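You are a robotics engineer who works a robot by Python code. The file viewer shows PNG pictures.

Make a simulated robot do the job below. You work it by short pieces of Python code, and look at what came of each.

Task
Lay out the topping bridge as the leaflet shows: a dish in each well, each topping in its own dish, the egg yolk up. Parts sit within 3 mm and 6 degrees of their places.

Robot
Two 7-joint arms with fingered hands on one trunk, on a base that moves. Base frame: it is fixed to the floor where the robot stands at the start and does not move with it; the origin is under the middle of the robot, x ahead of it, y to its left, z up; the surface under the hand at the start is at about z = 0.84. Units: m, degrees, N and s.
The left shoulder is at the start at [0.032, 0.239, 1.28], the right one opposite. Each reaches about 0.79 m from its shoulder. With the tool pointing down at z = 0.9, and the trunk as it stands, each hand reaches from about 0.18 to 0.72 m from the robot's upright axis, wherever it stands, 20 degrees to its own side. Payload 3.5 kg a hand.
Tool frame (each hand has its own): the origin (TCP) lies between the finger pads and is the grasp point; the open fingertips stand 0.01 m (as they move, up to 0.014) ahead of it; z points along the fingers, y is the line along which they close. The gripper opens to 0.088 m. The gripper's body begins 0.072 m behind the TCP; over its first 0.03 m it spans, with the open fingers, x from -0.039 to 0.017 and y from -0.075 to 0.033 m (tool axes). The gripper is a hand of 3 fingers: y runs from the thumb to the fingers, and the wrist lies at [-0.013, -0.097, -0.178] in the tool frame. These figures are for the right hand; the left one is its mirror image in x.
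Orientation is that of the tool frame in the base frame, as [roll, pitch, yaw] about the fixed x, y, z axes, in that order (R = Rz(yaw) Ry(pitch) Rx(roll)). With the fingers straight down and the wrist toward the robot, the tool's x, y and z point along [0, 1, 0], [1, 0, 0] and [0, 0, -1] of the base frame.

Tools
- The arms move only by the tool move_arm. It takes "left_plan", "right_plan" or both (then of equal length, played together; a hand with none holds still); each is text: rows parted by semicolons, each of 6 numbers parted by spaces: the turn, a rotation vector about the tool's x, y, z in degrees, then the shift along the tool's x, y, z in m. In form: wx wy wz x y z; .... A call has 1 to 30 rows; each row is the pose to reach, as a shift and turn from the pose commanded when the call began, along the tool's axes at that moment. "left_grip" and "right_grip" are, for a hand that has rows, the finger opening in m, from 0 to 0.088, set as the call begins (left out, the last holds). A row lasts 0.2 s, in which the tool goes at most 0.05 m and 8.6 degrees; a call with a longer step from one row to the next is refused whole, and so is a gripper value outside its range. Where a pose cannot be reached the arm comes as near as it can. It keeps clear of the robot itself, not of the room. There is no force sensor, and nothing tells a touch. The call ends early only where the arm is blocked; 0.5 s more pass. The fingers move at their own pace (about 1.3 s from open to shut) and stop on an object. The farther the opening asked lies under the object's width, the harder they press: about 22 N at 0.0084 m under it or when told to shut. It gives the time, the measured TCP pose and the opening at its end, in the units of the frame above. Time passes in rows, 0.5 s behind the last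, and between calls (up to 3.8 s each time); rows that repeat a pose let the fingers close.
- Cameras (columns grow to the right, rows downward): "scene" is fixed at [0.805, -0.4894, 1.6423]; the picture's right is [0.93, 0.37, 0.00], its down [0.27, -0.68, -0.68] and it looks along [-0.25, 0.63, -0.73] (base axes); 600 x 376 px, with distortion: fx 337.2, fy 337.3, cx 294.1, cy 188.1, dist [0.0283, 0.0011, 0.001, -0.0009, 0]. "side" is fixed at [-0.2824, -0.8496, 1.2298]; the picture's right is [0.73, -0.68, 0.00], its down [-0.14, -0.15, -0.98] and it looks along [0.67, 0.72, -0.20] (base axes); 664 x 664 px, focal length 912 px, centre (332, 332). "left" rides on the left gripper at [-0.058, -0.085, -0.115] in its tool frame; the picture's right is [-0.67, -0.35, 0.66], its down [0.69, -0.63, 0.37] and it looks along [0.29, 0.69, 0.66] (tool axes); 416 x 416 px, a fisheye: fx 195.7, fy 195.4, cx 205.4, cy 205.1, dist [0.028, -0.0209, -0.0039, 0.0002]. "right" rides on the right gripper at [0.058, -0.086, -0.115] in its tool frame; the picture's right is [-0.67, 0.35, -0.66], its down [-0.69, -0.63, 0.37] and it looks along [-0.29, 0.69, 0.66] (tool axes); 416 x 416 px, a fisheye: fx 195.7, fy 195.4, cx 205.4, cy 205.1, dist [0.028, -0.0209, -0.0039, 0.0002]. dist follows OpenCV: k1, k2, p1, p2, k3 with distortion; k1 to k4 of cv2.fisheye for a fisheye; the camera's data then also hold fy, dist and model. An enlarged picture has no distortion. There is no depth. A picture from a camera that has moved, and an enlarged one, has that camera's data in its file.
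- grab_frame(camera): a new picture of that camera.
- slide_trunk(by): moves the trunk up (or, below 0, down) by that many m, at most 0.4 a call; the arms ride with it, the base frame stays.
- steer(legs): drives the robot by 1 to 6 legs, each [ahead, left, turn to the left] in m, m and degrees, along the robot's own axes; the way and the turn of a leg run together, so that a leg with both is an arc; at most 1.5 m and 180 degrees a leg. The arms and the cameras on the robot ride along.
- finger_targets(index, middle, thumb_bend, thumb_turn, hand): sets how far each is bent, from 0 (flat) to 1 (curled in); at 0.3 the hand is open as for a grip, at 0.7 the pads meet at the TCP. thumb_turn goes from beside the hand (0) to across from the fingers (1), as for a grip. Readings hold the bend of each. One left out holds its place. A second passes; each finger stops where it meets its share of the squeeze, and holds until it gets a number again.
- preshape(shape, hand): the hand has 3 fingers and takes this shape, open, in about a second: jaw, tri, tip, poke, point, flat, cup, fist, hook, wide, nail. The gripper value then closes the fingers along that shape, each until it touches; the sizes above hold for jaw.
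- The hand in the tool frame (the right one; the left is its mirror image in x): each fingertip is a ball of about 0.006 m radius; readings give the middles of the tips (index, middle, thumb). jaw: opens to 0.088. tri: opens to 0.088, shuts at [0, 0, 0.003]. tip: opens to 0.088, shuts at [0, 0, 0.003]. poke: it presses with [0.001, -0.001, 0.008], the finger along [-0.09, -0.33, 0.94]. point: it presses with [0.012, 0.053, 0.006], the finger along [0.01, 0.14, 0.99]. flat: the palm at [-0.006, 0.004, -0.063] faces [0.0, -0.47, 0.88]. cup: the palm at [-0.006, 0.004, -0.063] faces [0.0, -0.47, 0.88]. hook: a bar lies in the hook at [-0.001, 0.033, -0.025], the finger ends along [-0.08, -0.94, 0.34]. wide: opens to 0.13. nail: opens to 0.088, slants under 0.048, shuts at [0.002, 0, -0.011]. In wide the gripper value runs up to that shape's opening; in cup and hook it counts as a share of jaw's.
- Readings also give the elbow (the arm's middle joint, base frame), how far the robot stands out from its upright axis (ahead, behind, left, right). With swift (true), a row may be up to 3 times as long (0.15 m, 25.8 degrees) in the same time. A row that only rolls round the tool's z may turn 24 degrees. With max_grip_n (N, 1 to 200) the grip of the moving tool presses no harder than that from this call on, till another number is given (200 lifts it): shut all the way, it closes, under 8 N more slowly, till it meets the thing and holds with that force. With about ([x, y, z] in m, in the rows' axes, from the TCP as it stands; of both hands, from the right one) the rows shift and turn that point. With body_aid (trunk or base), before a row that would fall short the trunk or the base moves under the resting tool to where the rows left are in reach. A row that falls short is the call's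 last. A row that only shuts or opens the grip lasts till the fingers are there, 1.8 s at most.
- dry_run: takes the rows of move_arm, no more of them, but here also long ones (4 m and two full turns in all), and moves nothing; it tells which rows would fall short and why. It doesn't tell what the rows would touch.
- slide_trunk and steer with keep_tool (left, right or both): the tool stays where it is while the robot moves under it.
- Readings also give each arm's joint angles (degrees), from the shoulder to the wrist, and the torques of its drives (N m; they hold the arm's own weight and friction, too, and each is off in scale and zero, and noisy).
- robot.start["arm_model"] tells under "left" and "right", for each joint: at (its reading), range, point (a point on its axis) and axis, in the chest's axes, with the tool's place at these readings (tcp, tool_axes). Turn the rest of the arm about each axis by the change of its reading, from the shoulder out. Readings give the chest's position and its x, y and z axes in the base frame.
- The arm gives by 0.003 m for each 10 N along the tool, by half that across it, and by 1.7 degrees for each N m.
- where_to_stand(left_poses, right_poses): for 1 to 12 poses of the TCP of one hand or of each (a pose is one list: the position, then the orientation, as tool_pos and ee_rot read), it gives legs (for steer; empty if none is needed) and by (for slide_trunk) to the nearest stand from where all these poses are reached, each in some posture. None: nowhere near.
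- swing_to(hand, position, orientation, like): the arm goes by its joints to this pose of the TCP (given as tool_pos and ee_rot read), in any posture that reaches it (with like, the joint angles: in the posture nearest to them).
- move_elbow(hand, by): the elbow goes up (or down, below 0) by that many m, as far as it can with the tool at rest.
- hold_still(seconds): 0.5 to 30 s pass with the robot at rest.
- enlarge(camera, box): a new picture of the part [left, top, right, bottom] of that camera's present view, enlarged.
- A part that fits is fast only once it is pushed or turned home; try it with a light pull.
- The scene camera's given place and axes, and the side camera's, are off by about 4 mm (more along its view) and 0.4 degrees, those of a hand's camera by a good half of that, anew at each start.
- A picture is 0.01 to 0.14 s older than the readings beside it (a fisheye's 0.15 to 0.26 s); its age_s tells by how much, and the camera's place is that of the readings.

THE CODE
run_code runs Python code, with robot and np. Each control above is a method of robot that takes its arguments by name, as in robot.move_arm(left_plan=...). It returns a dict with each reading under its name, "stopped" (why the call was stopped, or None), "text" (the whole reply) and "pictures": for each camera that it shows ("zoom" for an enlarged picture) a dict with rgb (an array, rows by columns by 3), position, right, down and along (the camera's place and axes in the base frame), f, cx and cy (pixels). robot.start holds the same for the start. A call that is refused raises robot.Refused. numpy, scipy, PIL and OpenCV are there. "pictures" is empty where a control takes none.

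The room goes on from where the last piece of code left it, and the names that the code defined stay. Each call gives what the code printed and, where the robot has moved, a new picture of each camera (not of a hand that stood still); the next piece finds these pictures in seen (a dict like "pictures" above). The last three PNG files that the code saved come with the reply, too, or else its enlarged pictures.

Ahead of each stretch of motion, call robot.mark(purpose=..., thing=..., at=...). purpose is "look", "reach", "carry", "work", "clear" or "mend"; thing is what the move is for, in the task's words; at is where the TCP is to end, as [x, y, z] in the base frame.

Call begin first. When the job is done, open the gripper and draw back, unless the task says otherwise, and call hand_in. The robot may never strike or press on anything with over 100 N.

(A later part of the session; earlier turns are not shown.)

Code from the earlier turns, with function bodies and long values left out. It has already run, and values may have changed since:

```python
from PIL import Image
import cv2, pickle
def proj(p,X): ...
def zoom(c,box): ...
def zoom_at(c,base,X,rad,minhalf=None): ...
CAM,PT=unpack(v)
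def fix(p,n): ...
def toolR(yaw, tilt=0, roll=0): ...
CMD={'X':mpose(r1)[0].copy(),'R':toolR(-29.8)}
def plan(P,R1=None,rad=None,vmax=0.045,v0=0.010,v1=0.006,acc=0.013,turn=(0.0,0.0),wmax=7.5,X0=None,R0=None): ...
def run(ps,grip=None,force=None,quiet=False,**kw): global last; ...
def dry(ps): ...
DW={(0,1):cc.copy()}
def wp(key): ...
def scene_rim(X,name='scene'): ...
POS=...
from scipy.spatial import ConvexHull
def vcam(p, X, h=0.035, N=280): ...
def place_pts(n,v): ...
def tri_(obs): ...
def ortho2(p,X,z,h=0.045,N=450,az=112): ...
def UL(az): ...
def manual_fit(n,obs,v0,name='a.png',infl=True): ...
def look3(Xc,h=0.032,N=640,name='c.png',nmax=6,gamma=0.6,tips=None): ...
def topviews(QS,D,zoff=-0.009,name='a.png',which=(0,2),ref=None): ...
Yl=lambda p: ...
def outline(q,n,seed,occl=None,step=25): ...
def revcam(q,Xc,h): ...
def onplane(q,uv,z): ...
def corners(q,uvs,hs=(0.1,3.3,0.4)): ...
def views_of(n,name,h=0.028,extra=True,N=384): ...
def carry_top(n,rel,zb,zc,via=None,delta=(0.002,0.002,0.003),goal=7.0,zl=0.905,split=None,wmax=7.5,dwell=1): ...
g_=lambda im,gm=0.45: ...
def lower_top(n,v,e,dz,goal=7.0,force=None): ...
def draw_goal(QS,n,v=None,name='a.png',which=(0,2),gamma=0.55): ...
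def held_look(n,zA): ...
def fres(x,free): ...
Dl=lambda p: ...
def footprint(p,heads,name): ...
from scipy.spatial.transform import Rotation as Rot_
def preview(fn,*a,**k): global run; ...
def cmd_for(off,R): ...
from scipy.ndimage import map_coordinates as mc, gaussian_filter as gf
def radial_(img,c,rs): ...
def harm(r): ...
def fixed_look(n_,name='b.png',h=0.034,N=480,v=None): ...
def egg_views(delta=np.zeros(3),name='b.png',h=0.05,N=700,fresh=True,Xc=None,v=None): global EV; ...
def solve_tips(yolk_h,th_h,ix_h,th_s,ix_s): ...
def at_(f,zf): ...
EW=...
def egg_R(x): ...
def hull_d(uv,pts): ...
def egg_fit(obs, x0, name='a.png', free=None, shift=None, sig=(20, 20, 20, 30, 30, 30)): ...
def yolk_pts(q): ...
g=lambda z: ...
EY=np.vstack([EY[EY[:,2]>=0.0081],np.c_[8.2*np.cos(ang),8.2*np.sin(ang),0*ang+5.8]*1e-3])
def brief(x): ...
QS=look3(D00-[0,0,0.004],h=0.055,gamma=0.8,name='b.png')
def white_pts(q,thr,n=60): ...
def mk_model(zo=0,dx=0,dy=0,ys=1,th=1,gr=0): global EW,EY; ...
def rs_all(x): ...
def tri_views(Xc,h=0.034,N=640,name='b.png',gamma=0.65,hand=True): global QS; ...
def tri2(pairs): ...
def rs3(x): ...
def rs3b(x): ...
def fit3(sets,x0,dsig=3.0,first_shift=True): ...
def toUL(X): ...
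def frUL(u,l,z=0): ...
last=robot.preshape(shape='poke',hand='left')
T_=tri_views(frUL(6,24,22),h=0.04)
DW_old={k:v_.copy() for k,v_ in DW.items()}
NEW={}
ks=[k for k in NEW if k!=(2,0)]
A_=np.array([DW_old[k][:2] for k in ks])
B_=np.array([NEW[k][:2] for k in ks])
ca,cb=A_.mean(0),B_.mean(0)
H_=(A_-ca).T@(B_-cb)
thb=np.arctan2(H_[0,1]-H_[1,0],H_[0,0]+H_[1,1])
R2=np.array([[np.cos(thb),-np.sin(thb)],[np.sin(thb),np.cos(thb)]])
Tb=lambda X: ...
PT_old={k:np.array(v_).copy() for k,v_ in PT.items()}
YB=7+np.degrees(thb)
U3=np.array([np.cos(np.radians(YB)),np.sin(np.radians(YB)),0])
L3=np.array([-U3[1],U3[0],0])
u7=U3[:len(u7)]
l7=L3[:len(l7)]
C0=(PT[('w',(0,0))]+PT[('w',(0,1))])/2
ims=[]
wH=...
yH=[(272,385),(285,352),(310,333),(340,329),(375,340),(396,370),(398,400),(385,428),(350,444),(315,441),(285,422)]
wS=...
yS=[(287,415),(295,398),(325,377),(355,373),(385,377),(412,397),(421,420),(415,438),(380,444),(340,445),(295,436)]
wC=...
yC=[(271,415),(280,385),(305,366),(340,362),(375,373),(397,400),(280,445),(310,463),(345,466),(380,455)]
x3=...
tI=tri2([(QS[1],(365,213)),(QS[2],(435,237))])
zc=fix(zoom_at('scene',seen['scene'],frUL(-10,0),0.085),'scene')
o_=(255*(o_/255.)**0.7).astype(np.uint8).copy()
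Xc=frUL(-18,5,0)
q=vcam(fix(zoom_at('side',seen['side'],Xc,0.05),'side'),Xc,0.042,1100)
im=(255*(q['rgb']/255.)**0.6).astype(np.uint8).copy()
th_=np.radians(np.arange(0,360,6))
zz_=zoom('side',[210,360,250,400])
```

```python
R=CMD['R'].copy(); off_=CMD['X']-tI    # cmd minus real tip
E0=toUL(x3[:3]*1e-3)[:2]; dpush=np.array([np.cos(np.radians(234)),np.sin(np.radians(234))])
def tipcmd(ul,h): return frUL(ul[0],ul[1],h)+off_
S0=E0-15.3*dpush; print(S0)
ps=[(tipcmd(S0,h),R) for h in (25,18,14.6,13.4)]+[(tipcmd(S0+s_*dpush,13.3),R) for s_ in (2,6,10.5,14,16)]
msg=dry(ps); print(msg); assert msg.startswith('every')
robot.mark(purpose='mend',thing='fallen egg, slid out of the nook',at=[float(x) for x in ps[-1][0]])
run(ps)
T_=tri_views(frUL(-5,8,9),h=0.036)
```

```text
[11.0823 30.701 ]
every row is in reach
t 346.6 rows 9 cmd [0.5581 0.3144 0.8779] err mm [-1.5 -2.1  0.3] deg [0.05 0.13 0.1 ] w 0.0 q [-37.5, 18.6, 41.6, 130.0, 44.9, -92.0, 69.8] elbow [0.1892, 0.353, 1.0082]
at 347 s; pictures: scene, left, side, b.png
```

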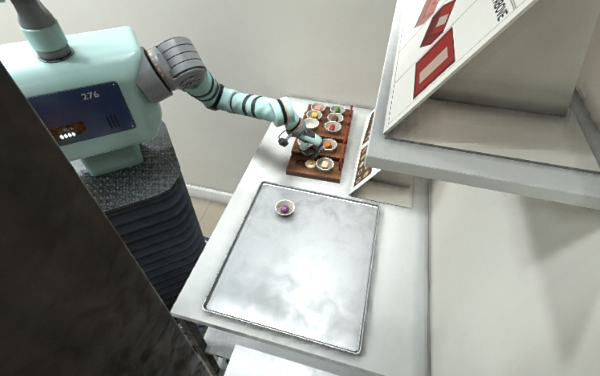

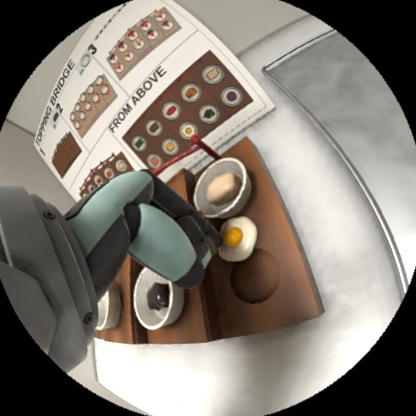

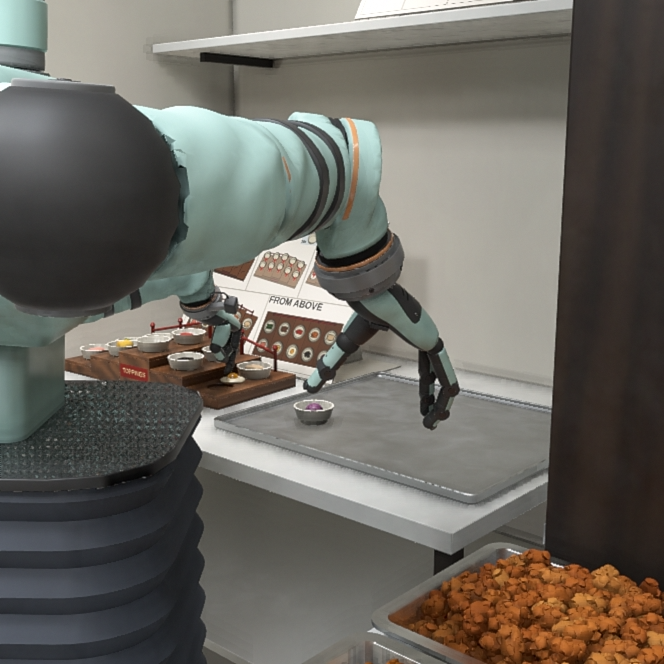

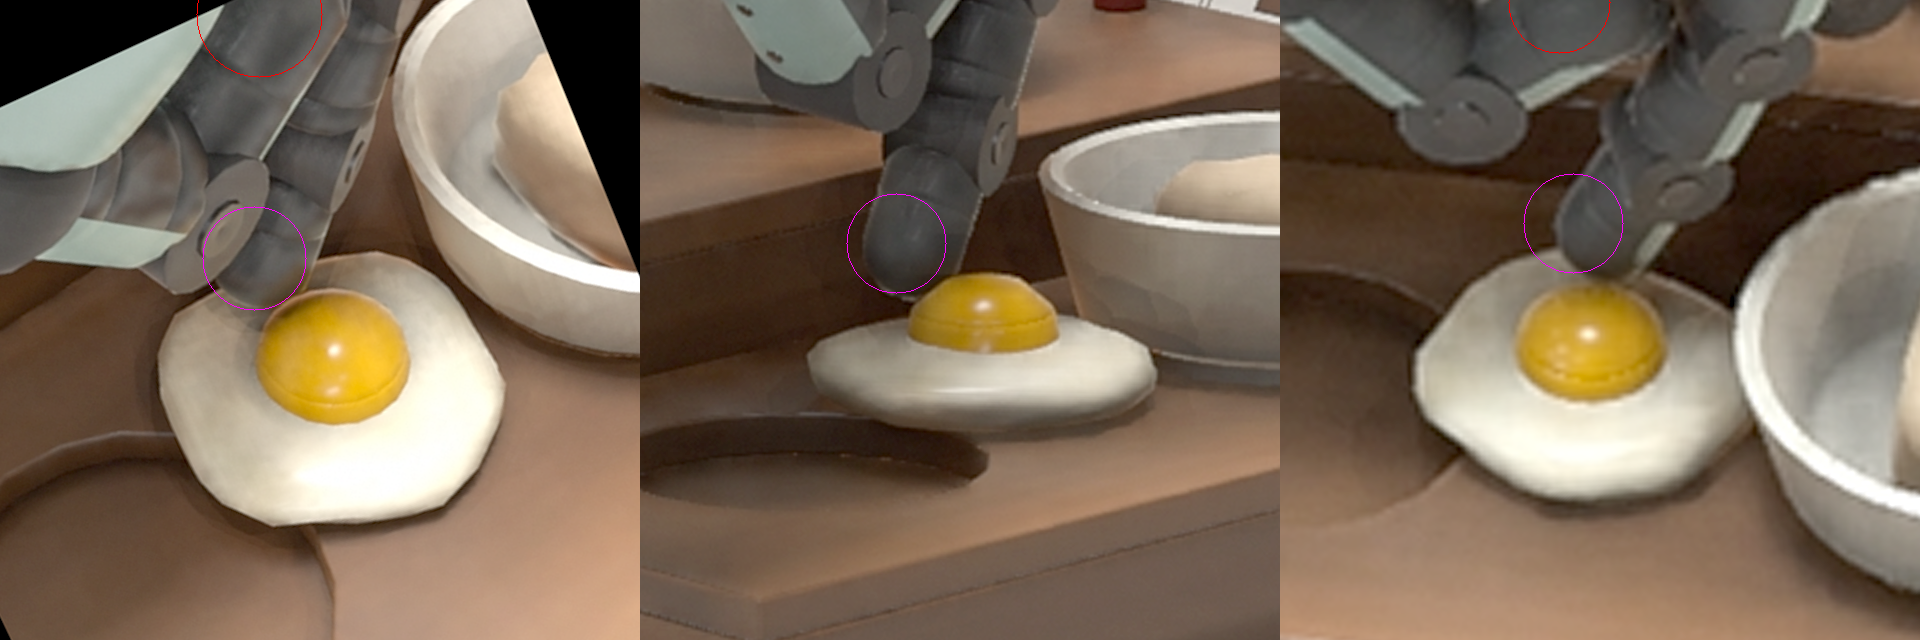

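```python
def edge_pts(q,uvh,inside,outside,rng=14,n=60):
    hull=uvh[ConvexHull(uvh).vertices]; c=hull.mean(0)
    seg=np.vstack([hull,hull[:1]]); L_=np.r_[0,np.cumsum(np.linalg.norm(np.diff(seg,axis=0),axis=1))]
    ss=np.linspace(0,L_[-1],n,endpoint=False); P=np.c_[np.interp(ss,L_,seg[:,0]),np.interp(ss,L_,seg[:,1])]
    T=np.roll(P,-1,0)-np.roll(P,1,0); N_=np.c_[T[:,1],-T[:,0]]; N_/=np.linalg.norm(N_,axis=1)[:,None]; N_*=np.sign(((P-c)*N_).sum(1))[:,None]
    im=np.dstack([gf(q['rgb'][...,i].astype(float),1.0) for i in range(3)]); t=np.arange(-rng,rng+.1,0.5); out=[]
    for p,nn in zip(P,N_):
        uv=p+t[:,None]*nn
        if uv.min()<2 or uv.max()>im.shape[0]-3: continue
        col=np.stack([mc(im[...,i],[uv[:,1],uv[:,0]],order=1) for i in range(3)],1)
        a,b=inside(col),outside(col)
        if a[:4].all() and b[-4:].all():
            ch=(col[:,0]-col[:,2])/(col[:,0]+5); c0,c1=ch[:4].mean(),ch[-4:].mean()
            if abs(c0-c1)<0.12: continue
            f_=(ch-c0)/(c1-c0); i=np.argmax(f_>0.5); out.append(uv[i])
    return out
chroma=lambda c:(c[:,0]-c[:,2])/(c[:,0]+5)
is_white=lambda c:(chroma(c)<0.3)&(c[:,1]>45)
is_wood=lambda c:(chroma(c)>0.33)&(c[:,1]<0.78*c[:,0])&(chroma(c)<0.72)
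is_yolk=lambda c:(chroma(c)>0.72)&(c[:,0]>40)
def auto_egg(x0,qs=None,name='a.png',first_shift=True,out_w=is_wood,rngs=(26,14,9)):
    qs=QS if qs is None else qs; x=np.r_[x0[:6],0,0,0]
    import io,contextlib
    for it,rng in enumerate(rngs):
        sets=[]; R=egg_R(x)
        for i,q in enumerate(qs):
            o=x[:3]*1e-3-(x[6:9]*1e-3 if (i==0 and first_shift) else 0)
            sets.append((q,edge_pts(q,proj(q,o+EW@R.T),is_white,out_w,rng),edge_pts(q,proj(q,o+EY@R.T),is_yolk,is_white,rng,30)))
        if it<len(rngs)-1:
            with contextlib.redirect_stdout(io.StringIO()): x=fit3(sets,x,first_shift=first_shift)
        else: x=fit3(sets,x,first_shift=first_shift)
    out=[]; R=egg_R(x)
    for i,(q,w,y) in enumerate(sets):
        o=x[:3]*1e-3-(x[6:9]*1e-3 if (i==0 and first_shift) else 0); im=(255*(q['rgb']/255.)**0.7).astype(np.uint8).copy()
        for M_ in (EW,EY): cv2.polylines(im,[cv2.convexHull(proj(q,o+M_@R.T).round().astype(np.int32))],True,(0,200,255),1)
        for p_ in list(w)+list(y): cv2.circle(im,(int(p_[0]),int(p_[1])),2,(255,0,255),-1)
        out.append(im)
    Image.fromarray(np.hstack(out)).save(name); return x
x3=auto_egg(np.r_[frUL(-6,4,2.2)*1e3,-20,0,0])
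tI=tri2([(QS[1],(272,252)),(QS[2],(325,235))]); print('egg',toUL(x3[:3]*1e-3),'tip',toUL(tI),'cmd-real',(CMD['X']-tI-off_)*1e3)
```

```text
cost 60.4 n 153 [560.7 300.3 861.4 -18.1  -0.3   0.6   1.6  -0.1   1.2] sd [0.1 0.1 0.1 0.9 0.2 0.2 0.2 0.2 0.4]
egg [-5.722   3.3971  2.3013] tip [-5.5809 15.0503 15.6484] cmd-real [ 6.8019  3.7078 -2.3484]
at 347 s; pictures: a.png
```

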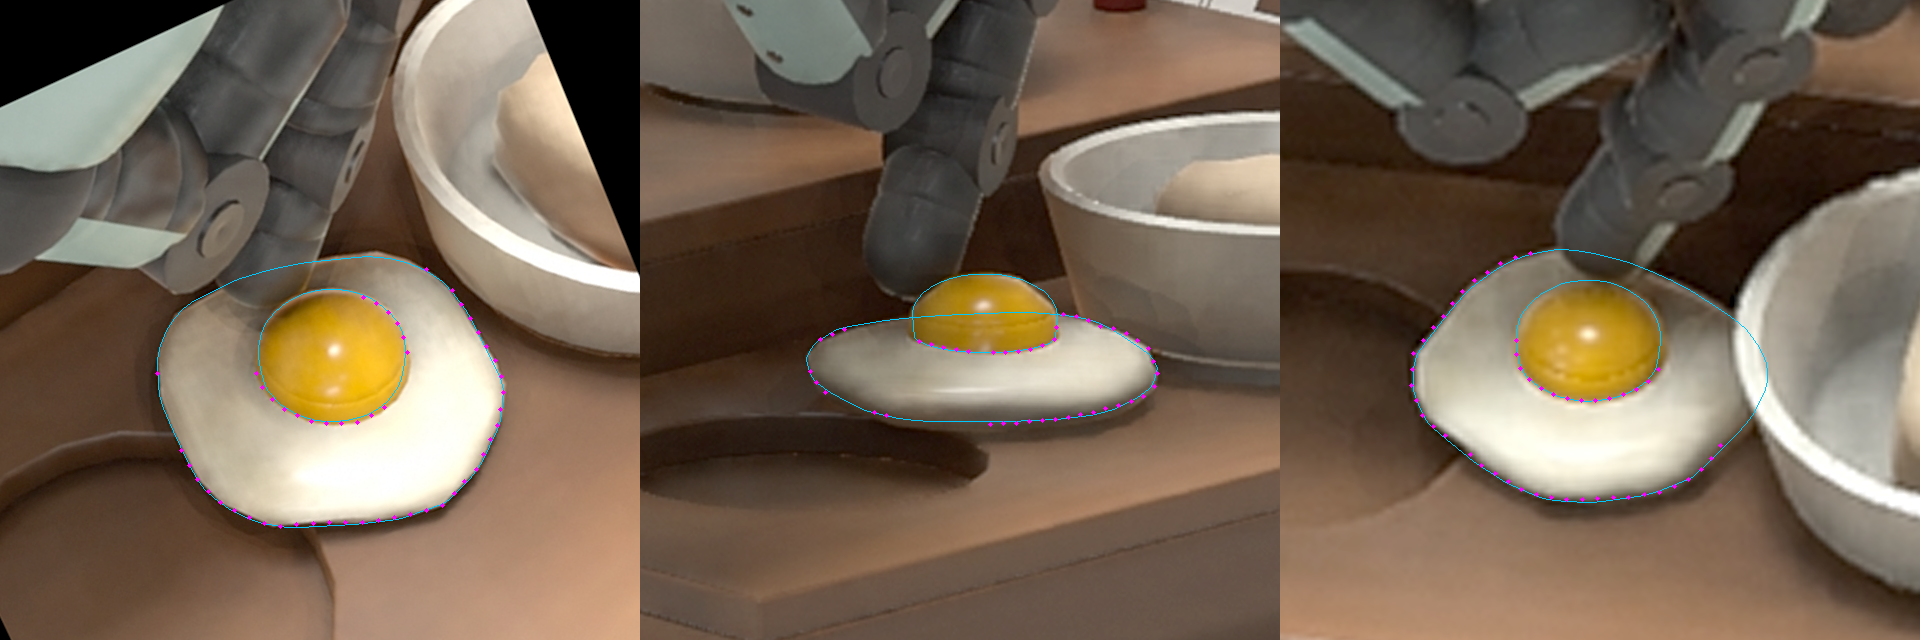

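```python
def push_seg(th,dist,h=13.6):
    global off_,T_,x3
    off_=CMD['X']-tI; R=CMD['R'].copy()
    E0=toUL(x3[:3]*1e-3)[:2]; dp=np.array([np.cos(np.radians(th)),np.sin(np.radians(th))])
    S0=E0-14.6*dp; cur=toUL(tI)
    mid=(cur[:2]+S0)/2; mid=E0+(mid-E0)/np.linalg.norm(mid-E0)*14.8
    ss=[2.0]+list(np.linspace(2,dist+1.4,int(np.ceil(dist/4.5))+1)[1:])
    ps=[(tipcmd(mid,max(cur[2]-0.6,h+0.8)),R),(tipcmd(S0,h+0.2),R)]+[(tipcmd(S0+s_*dp,h),R) for s_ in ss]
    msg=dry(ps); assert msg.startswith('every'),msg
    robot.mark(purpose='mend',thing='fallen egg, slid to where it can be gripped',at=[float(x) for x in ps[-1][0]])
    run(ps)
    E1=E0+dist*dp
    T_=tri_views(frUL(E1[0],E1[1]+3,9),h=0.036)
    x3=auto_egg(np.r_[frUL(E1[0],E1[1],2.2)*1e3,x3[3],0,0],rngs=(40,26,14,9))
    print('egg',toUL(x3[:3]*1e-3),'tip by cmd',toUL(CMD['X']-off_),last['left_fingertips'][0])
push_seg(255,15)
```

```text
t 349.1 rows 7 cmd [0.5594 0.3011 0.8758] err mm [-0.7 -2.2  2.2] deg [-0.04  0.09  0.1 ] w 0.0 q [-36.0, 18.0, 40.1, 131.1, 43.6, -94.2, 71.4] elbow [0.1909, 0.3457, 1.0038]
cost 74.3 n 175 [559.  286.3 861.4 -19.6  -0.    0.9   2.9  -1.5   0.7] sd [0.1 0.1 0.1 0.7 0.2 0.2 0.1 0.2 0.3]
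egg [ -9.456  -10.1653   2.2658] tip by cmd [-6.1879  1.6585 13.6   ] [-0.0021, 0.0011, 0.0031]
at 349 s; pictures: scene, left, side, b.png, a.png
```

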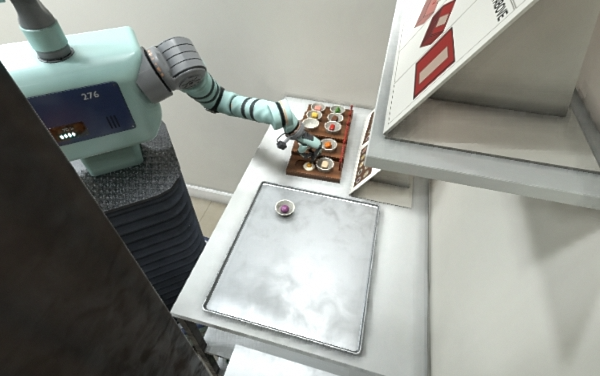

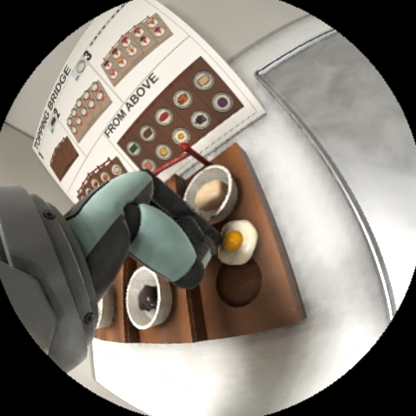

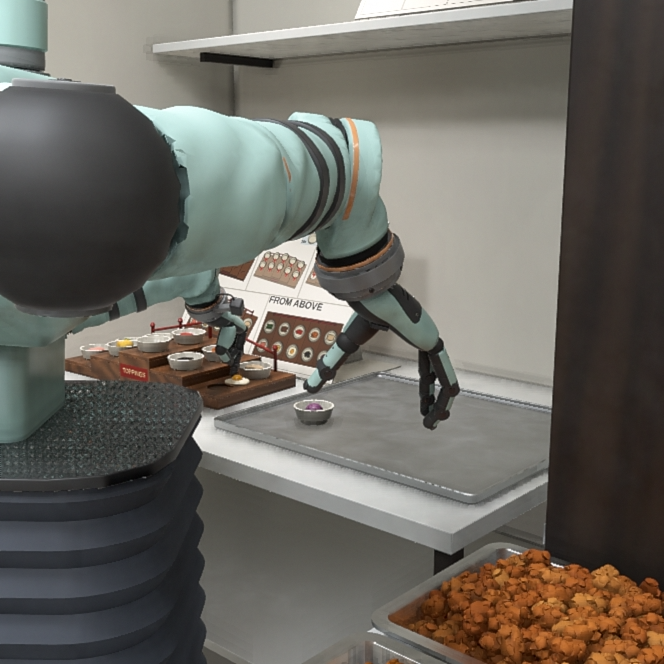

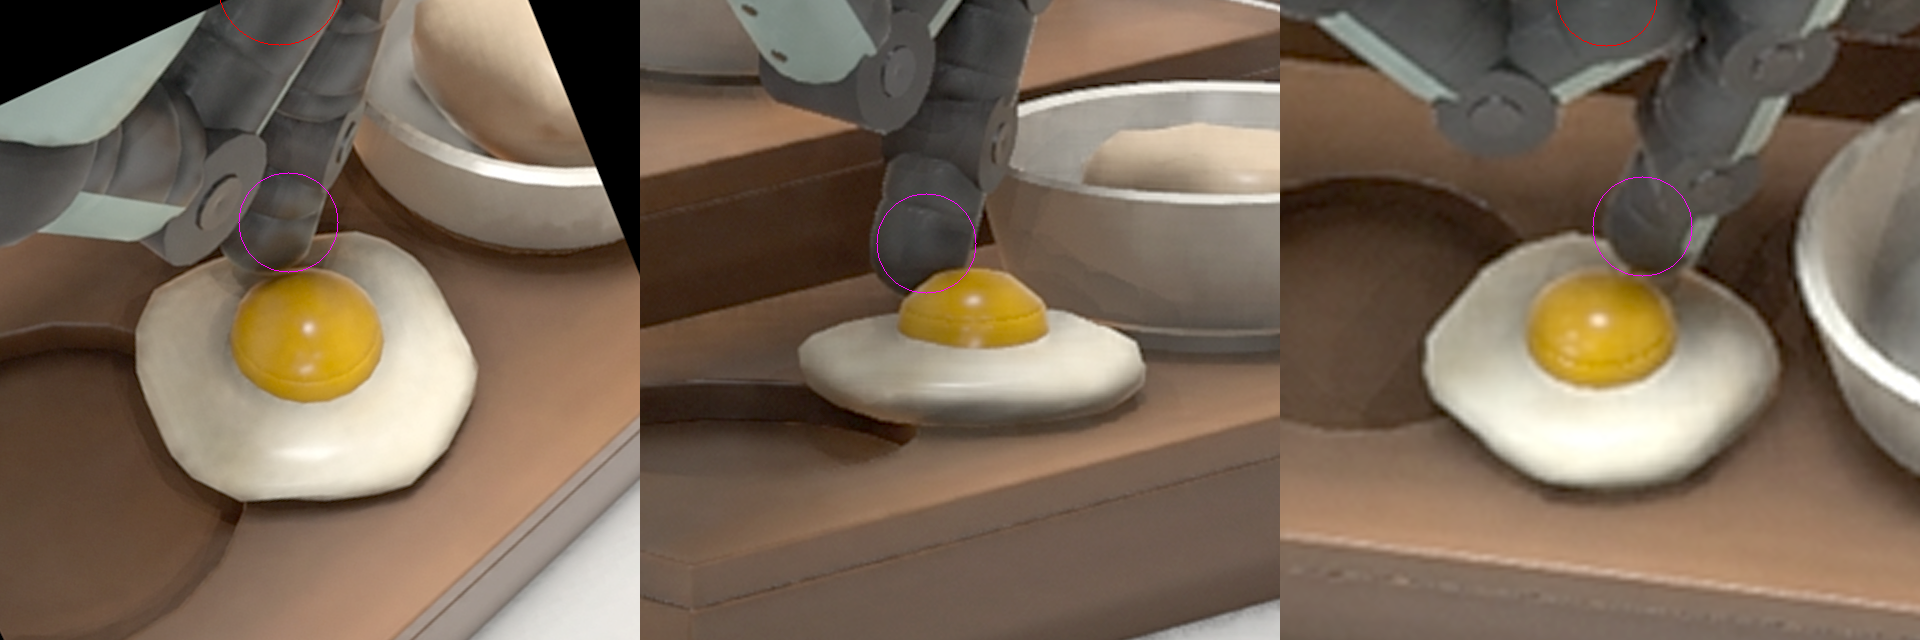

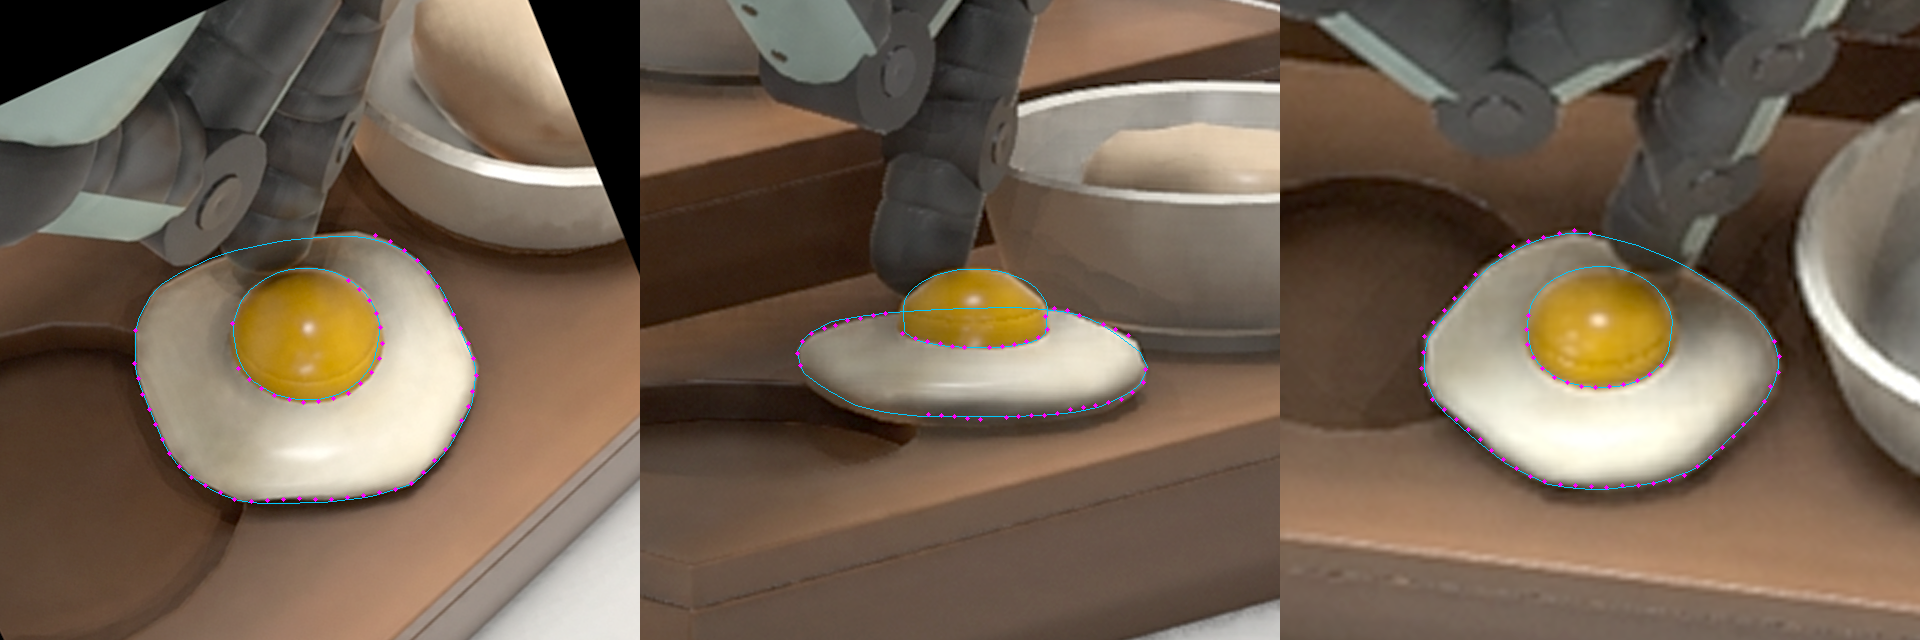

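```python
tI=tri2([(QS[1],(280,252)),(QS[2],(373,228))]); print('tip',toUL(tI))
push_seg(228,18)
```

```text
tip [-5.358   2.5607 14.158 ]
t 351.0 rows 7 cmd [0.5545 0.2839 0.8753] err mm [-2.2  0.1  1.8] deg [0.05 0.13 0.1 ] w 0.0 q [-35.1, 16.3, 38.0, 133.2, 41.6, -96.4, 73.0] elbow [0.1909, 0.3324, 0.9919]
cost 95.0 n 166 [548.3 271.4 861.1 -18.2   0.8   1.4   1.4  -0.9   0.3] sd [0.1 0.1 0.1 0.8 0.2 0.3 0.1 0.2 0.3]
egg [-22.141  -23.3897   1.9806] tip by cmd [-12.6679 -13.7324  13.6   ] [-0.0025, 0.0003, 0.002]
at 351 s; pictures: scene, left, side, b.png, a.png
```

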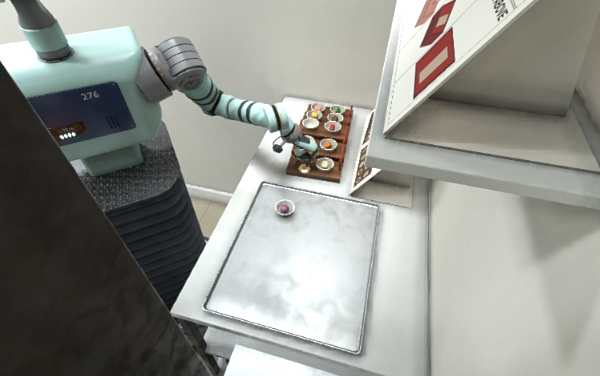

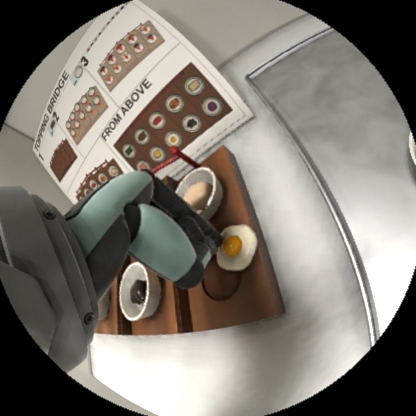

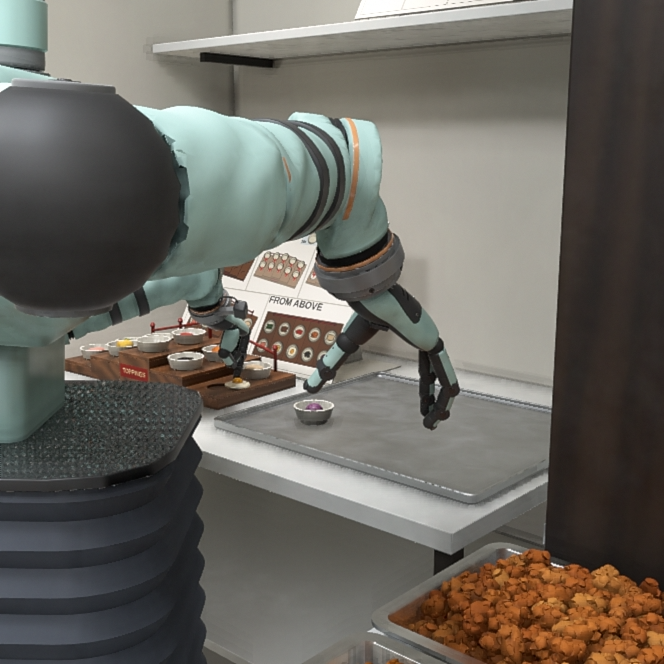

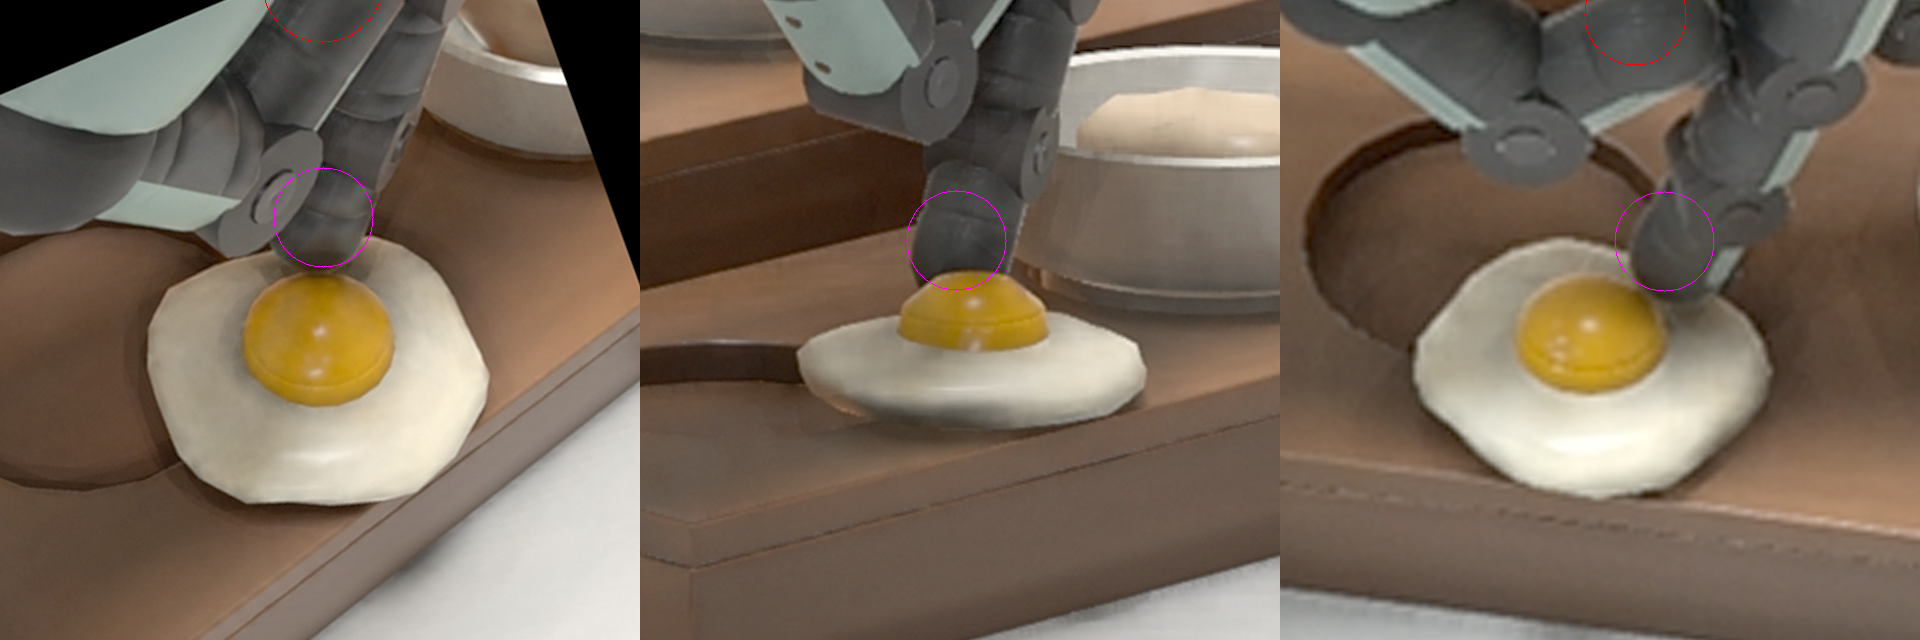

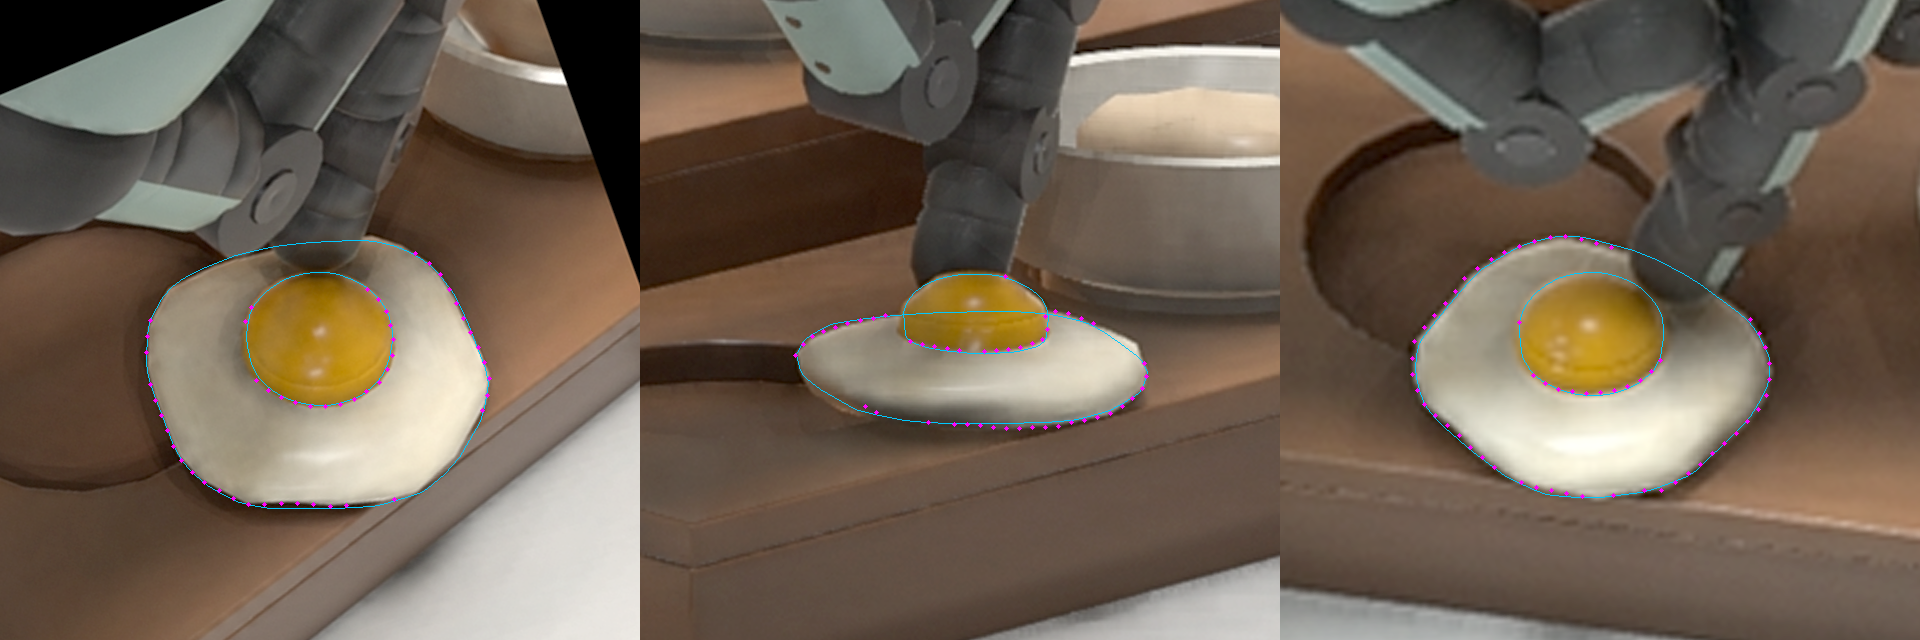

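```python
X=CMD['X'].copy(); Oe3=x3[:3]*1e-3; Eg=np.r_[Oe3[:2],C0[2]]
Rk_=toolR(-17,5.2)
Xh=Eg+[0,-0.002,0.06]
ps=plan([X+[0.001,0.001,0.022],Xh],R1=Rk_,rad=[0.008],v0=0.007,v1=0.008,acc=0.009,turn=(0.012,0.0),wmax=8.3)
for X_,R_ in ps: print(np.round(toUL(X_),1))
msg=dry(ps); print(msg); assert msg.startswith('every')
robot.mark(purpose='mend',thing='fallen egg, to grip it across the white',at=[float(x) for x in Eg+[0,0,0.008]])
run(ps)
last=robot.preshape(shape='jaw',hand='left')
Xh2=Eg+[0,0,0.021]+np.array([0,0.001,0.0])
X=CMD['X'].copy()
run([(X+(Xh2-X)*f,Rk_) for f in (0.12,0.35,0.62,0.85,0.96,1.0)],grip=0.047)
print(last['left_fingertips'])
T_=tri_views(Eg+[0,0,0.011],h=0.04)
print(np.round((scene_rim(DW[(0,1)])[0]-DW[(0,1)])*1e3,1))
```

```text
[-13.7 -11.6  25.9]
[-13.6 -11.7  35.3]
[-14.5 -13.3  40.9]
[-16.1 -15.7  45.2]
[-17.9 -18.4  49.4]
[-19.8 -21.4  53.9]
[-22.4 -25.4  60. ]
every row is in reach
t 352.8 rows 7 cmd [0.5483 0.2694 0.9191] err mm [-1.4 -1.4  2.2] deg [0.15 0.16 0.1 ] w 0.0 q [-52.9, 28.4, 42.6, 133.1, 66.2, -61.7, 26.4] elbow [0.1741, 0.4087, 1.0865]
t 355.3 rows 6 cmd [0.5483 0.2724 0.8801] err mm [-1.2 -2.3  1.7] deg [0.15 0.16 0.1 ] w 0.0475 q [-50.5, 25.1, 38.0, 128.2, 61.8, -57.0, 20.5] elbow [0.164, 0.3944, 1.0671]
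[[-0.0056, 0.0302, 0.0034], [0.0089, 0.0302, 0.0029], [0.0003, -0.0305, 0.0032]]
[ 0.  -0.1  0. ]
at 355 s; pictures: scene, left, side, b.png
```

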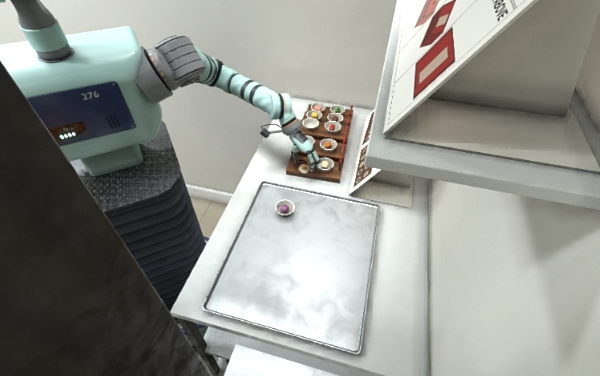

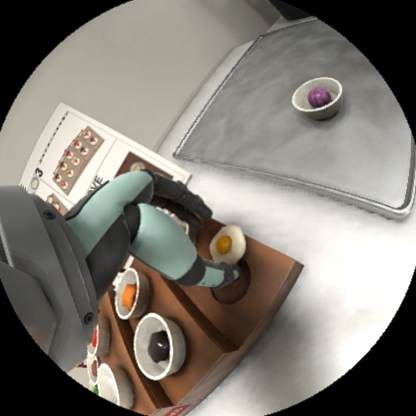

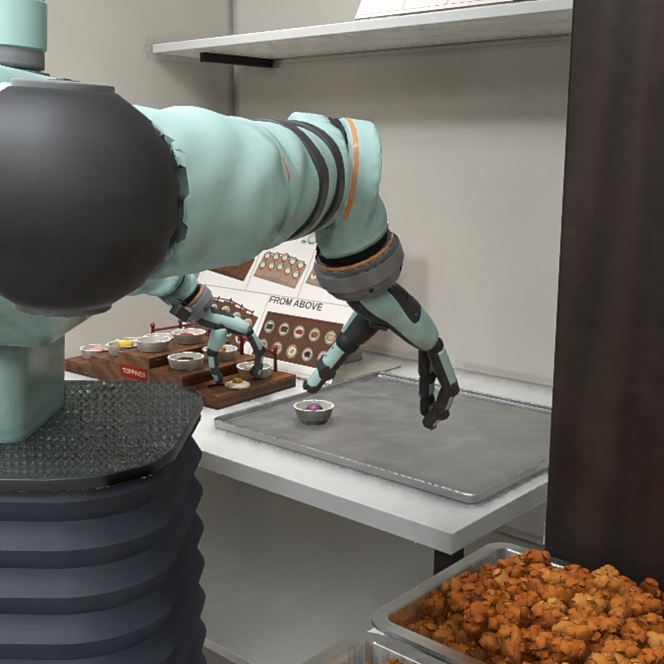

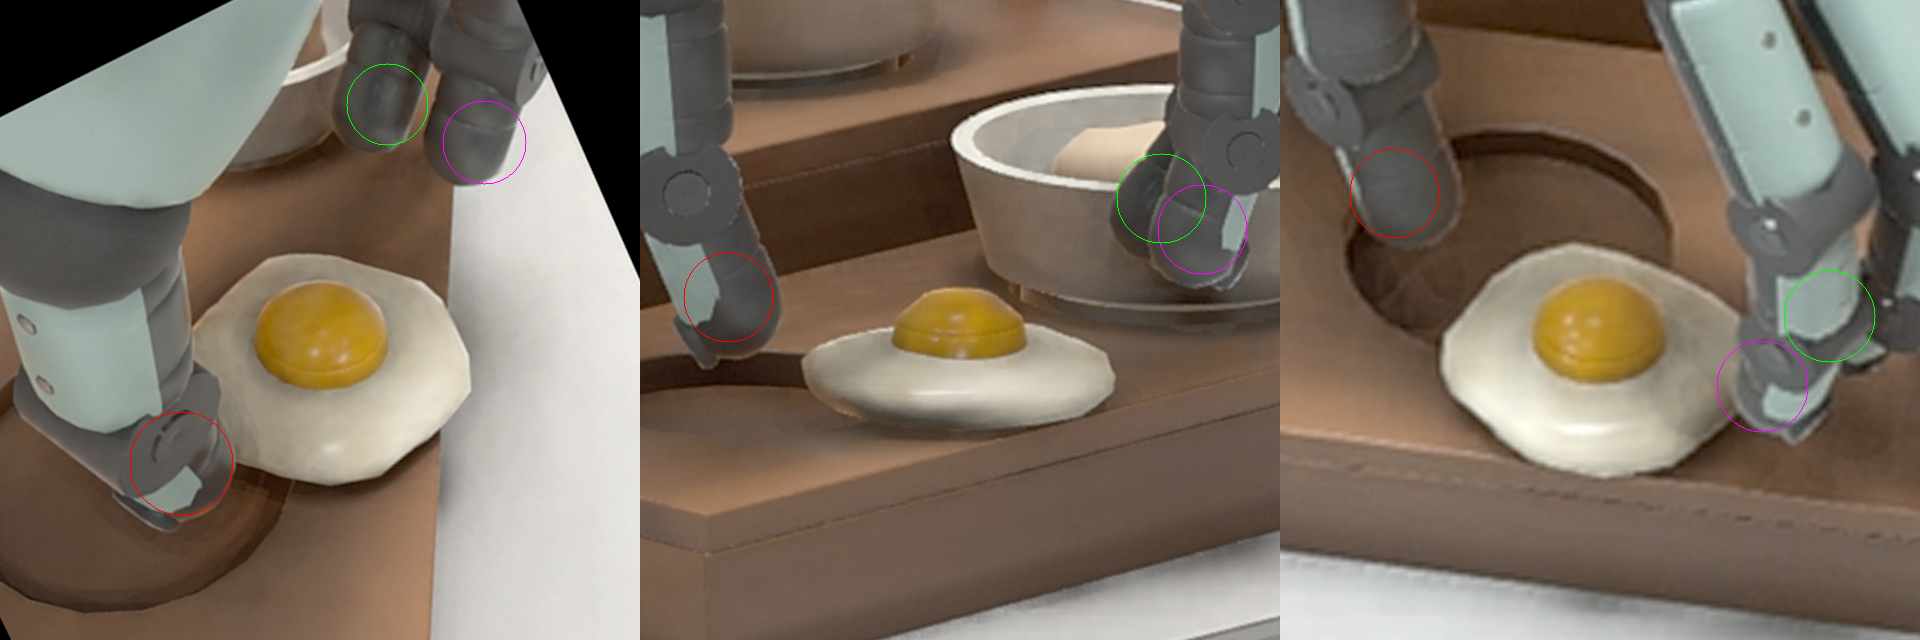

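```python
x3=auto_egg(x3)
Oe3=x3[:3]*1e-3; Eg=np.r_[Oe3[:2],C0[2]]
tT=tri2([(QS[1],(95,312)),(QS[2],(135,200))]); tI=tri2([(QS[1],(555,243)),(QS[2],(497,388))])
print('real-meas',(tT-T_[2])*1e3,(tI-T_[0])*1e3); dm=((tT-T_[2])+(tI-T_[0]))/2
Bz=Rot_.from_euler('z',-17,degrees=True).as_matrix()
print(((T_+dm-Eg)@Bz*1e3).round(1),'\n',((np.array([tI,tT])-Eg)@Bz*1e3).round(1))
```

```text
cost 121.8 n 170 [548.2 270.9 861.3 -13.7   0.9   1.    0.5  -0.7   0.5] sd [0.1 0.1 0.1 1.  0.2 0.2 0.5 0.2 0.6]
real-meas [ 2.0405  1.8162 -2.3883] [ 0.9682  2.8117 -2.5004]
[[ 30.4  -4.   19.5]
 [ 30.3  10.5  20. ]
 [-30.1   1.8  14.4]] 
 [[ 29.7  -3.7  19.4]
 [-29.5   1.5  14.5]]
at 355 s; pictures: a.png
```

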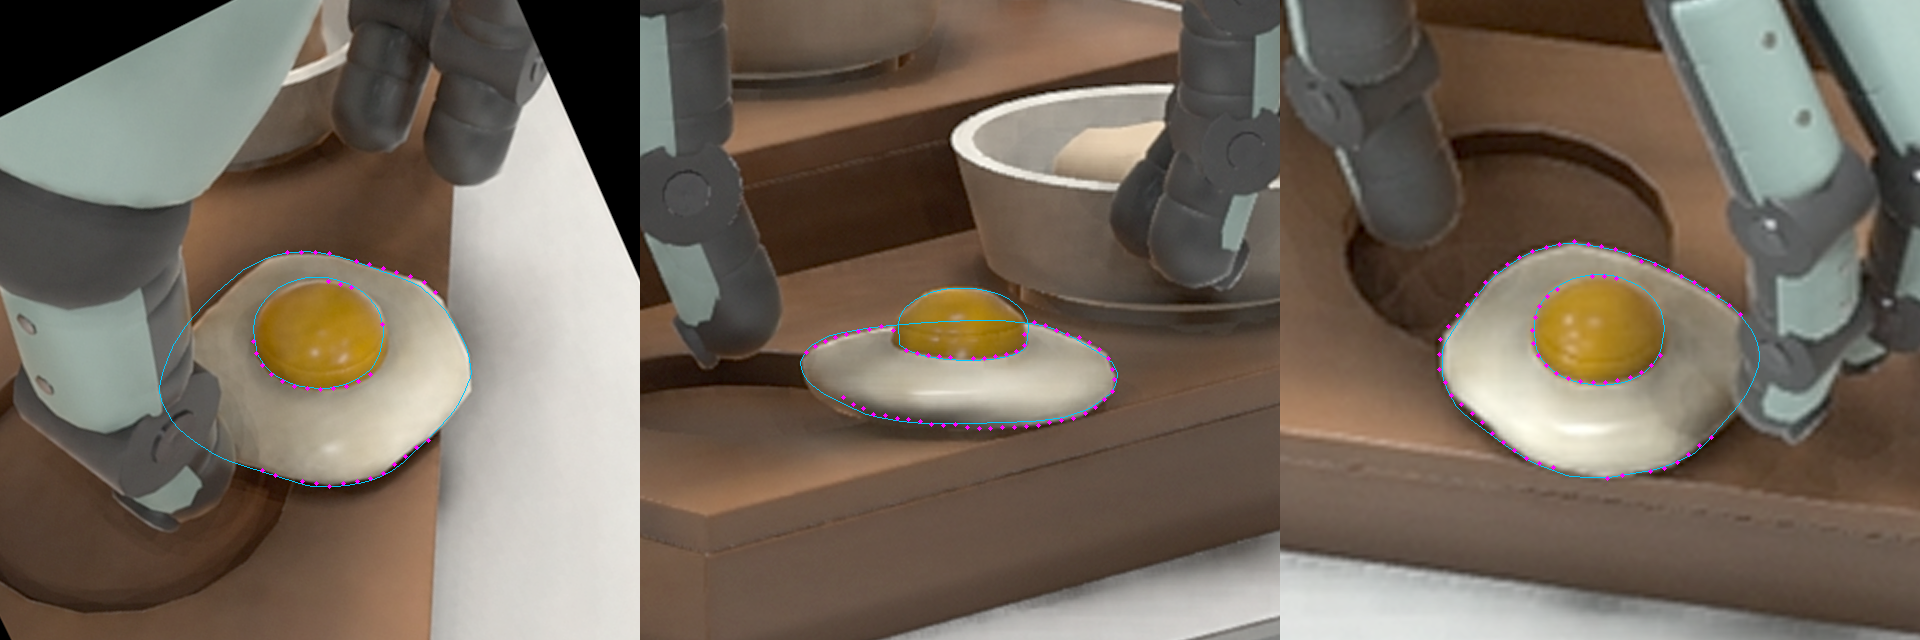

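```python
tips=np.array(last['left_fingertips']); pm=(tips[:2].mean(0)+tips[2])/2
X=CMD['X'].copy(); R=CMD['R']; Rk_=toolR(-16,2.4)
Pm_=X+R@pm+Bz@np.array([-0.0002,-0.0016,-0.0118]); Xk_=Pm_-Rk_@pm
tq0=np.array(last['left_joint torques'])
run([(np.r_[Xk_[:2],X[2]+(Xk_[2]-X[2])*f],Rk_) for f in (0.4,0.72,0.92,1.0)])
print(last['left_fingertips'],np.round(np.array(last['left_joint torques'])-tq0,1))
T_=tri_views(Eg+[0,0,0.006],h=0.038)
```

```text
t 356.5 rows 4 cmd [0.5478 0.2709 0.8683] err mm [-1.2 -1.7  3.7] deg [0.03 0.1  0.2 ] w 0.0471 q [-49.1, 26.0, 36.6, 127.2, 60.7, -60.2, 23.8] elbow [0.1739, 0.3948, 1.0674]
[[-0.0056, 0.0302, 0.0034], [0.0089, 0.0302, 0.0029], [0.0003, -0.0305, 0.0032]] [-0.7 -0.3 -0.5 -0.5  0.1 -0.  -0. ]
at 356 s; pictures: scene, left, side, b.png
```

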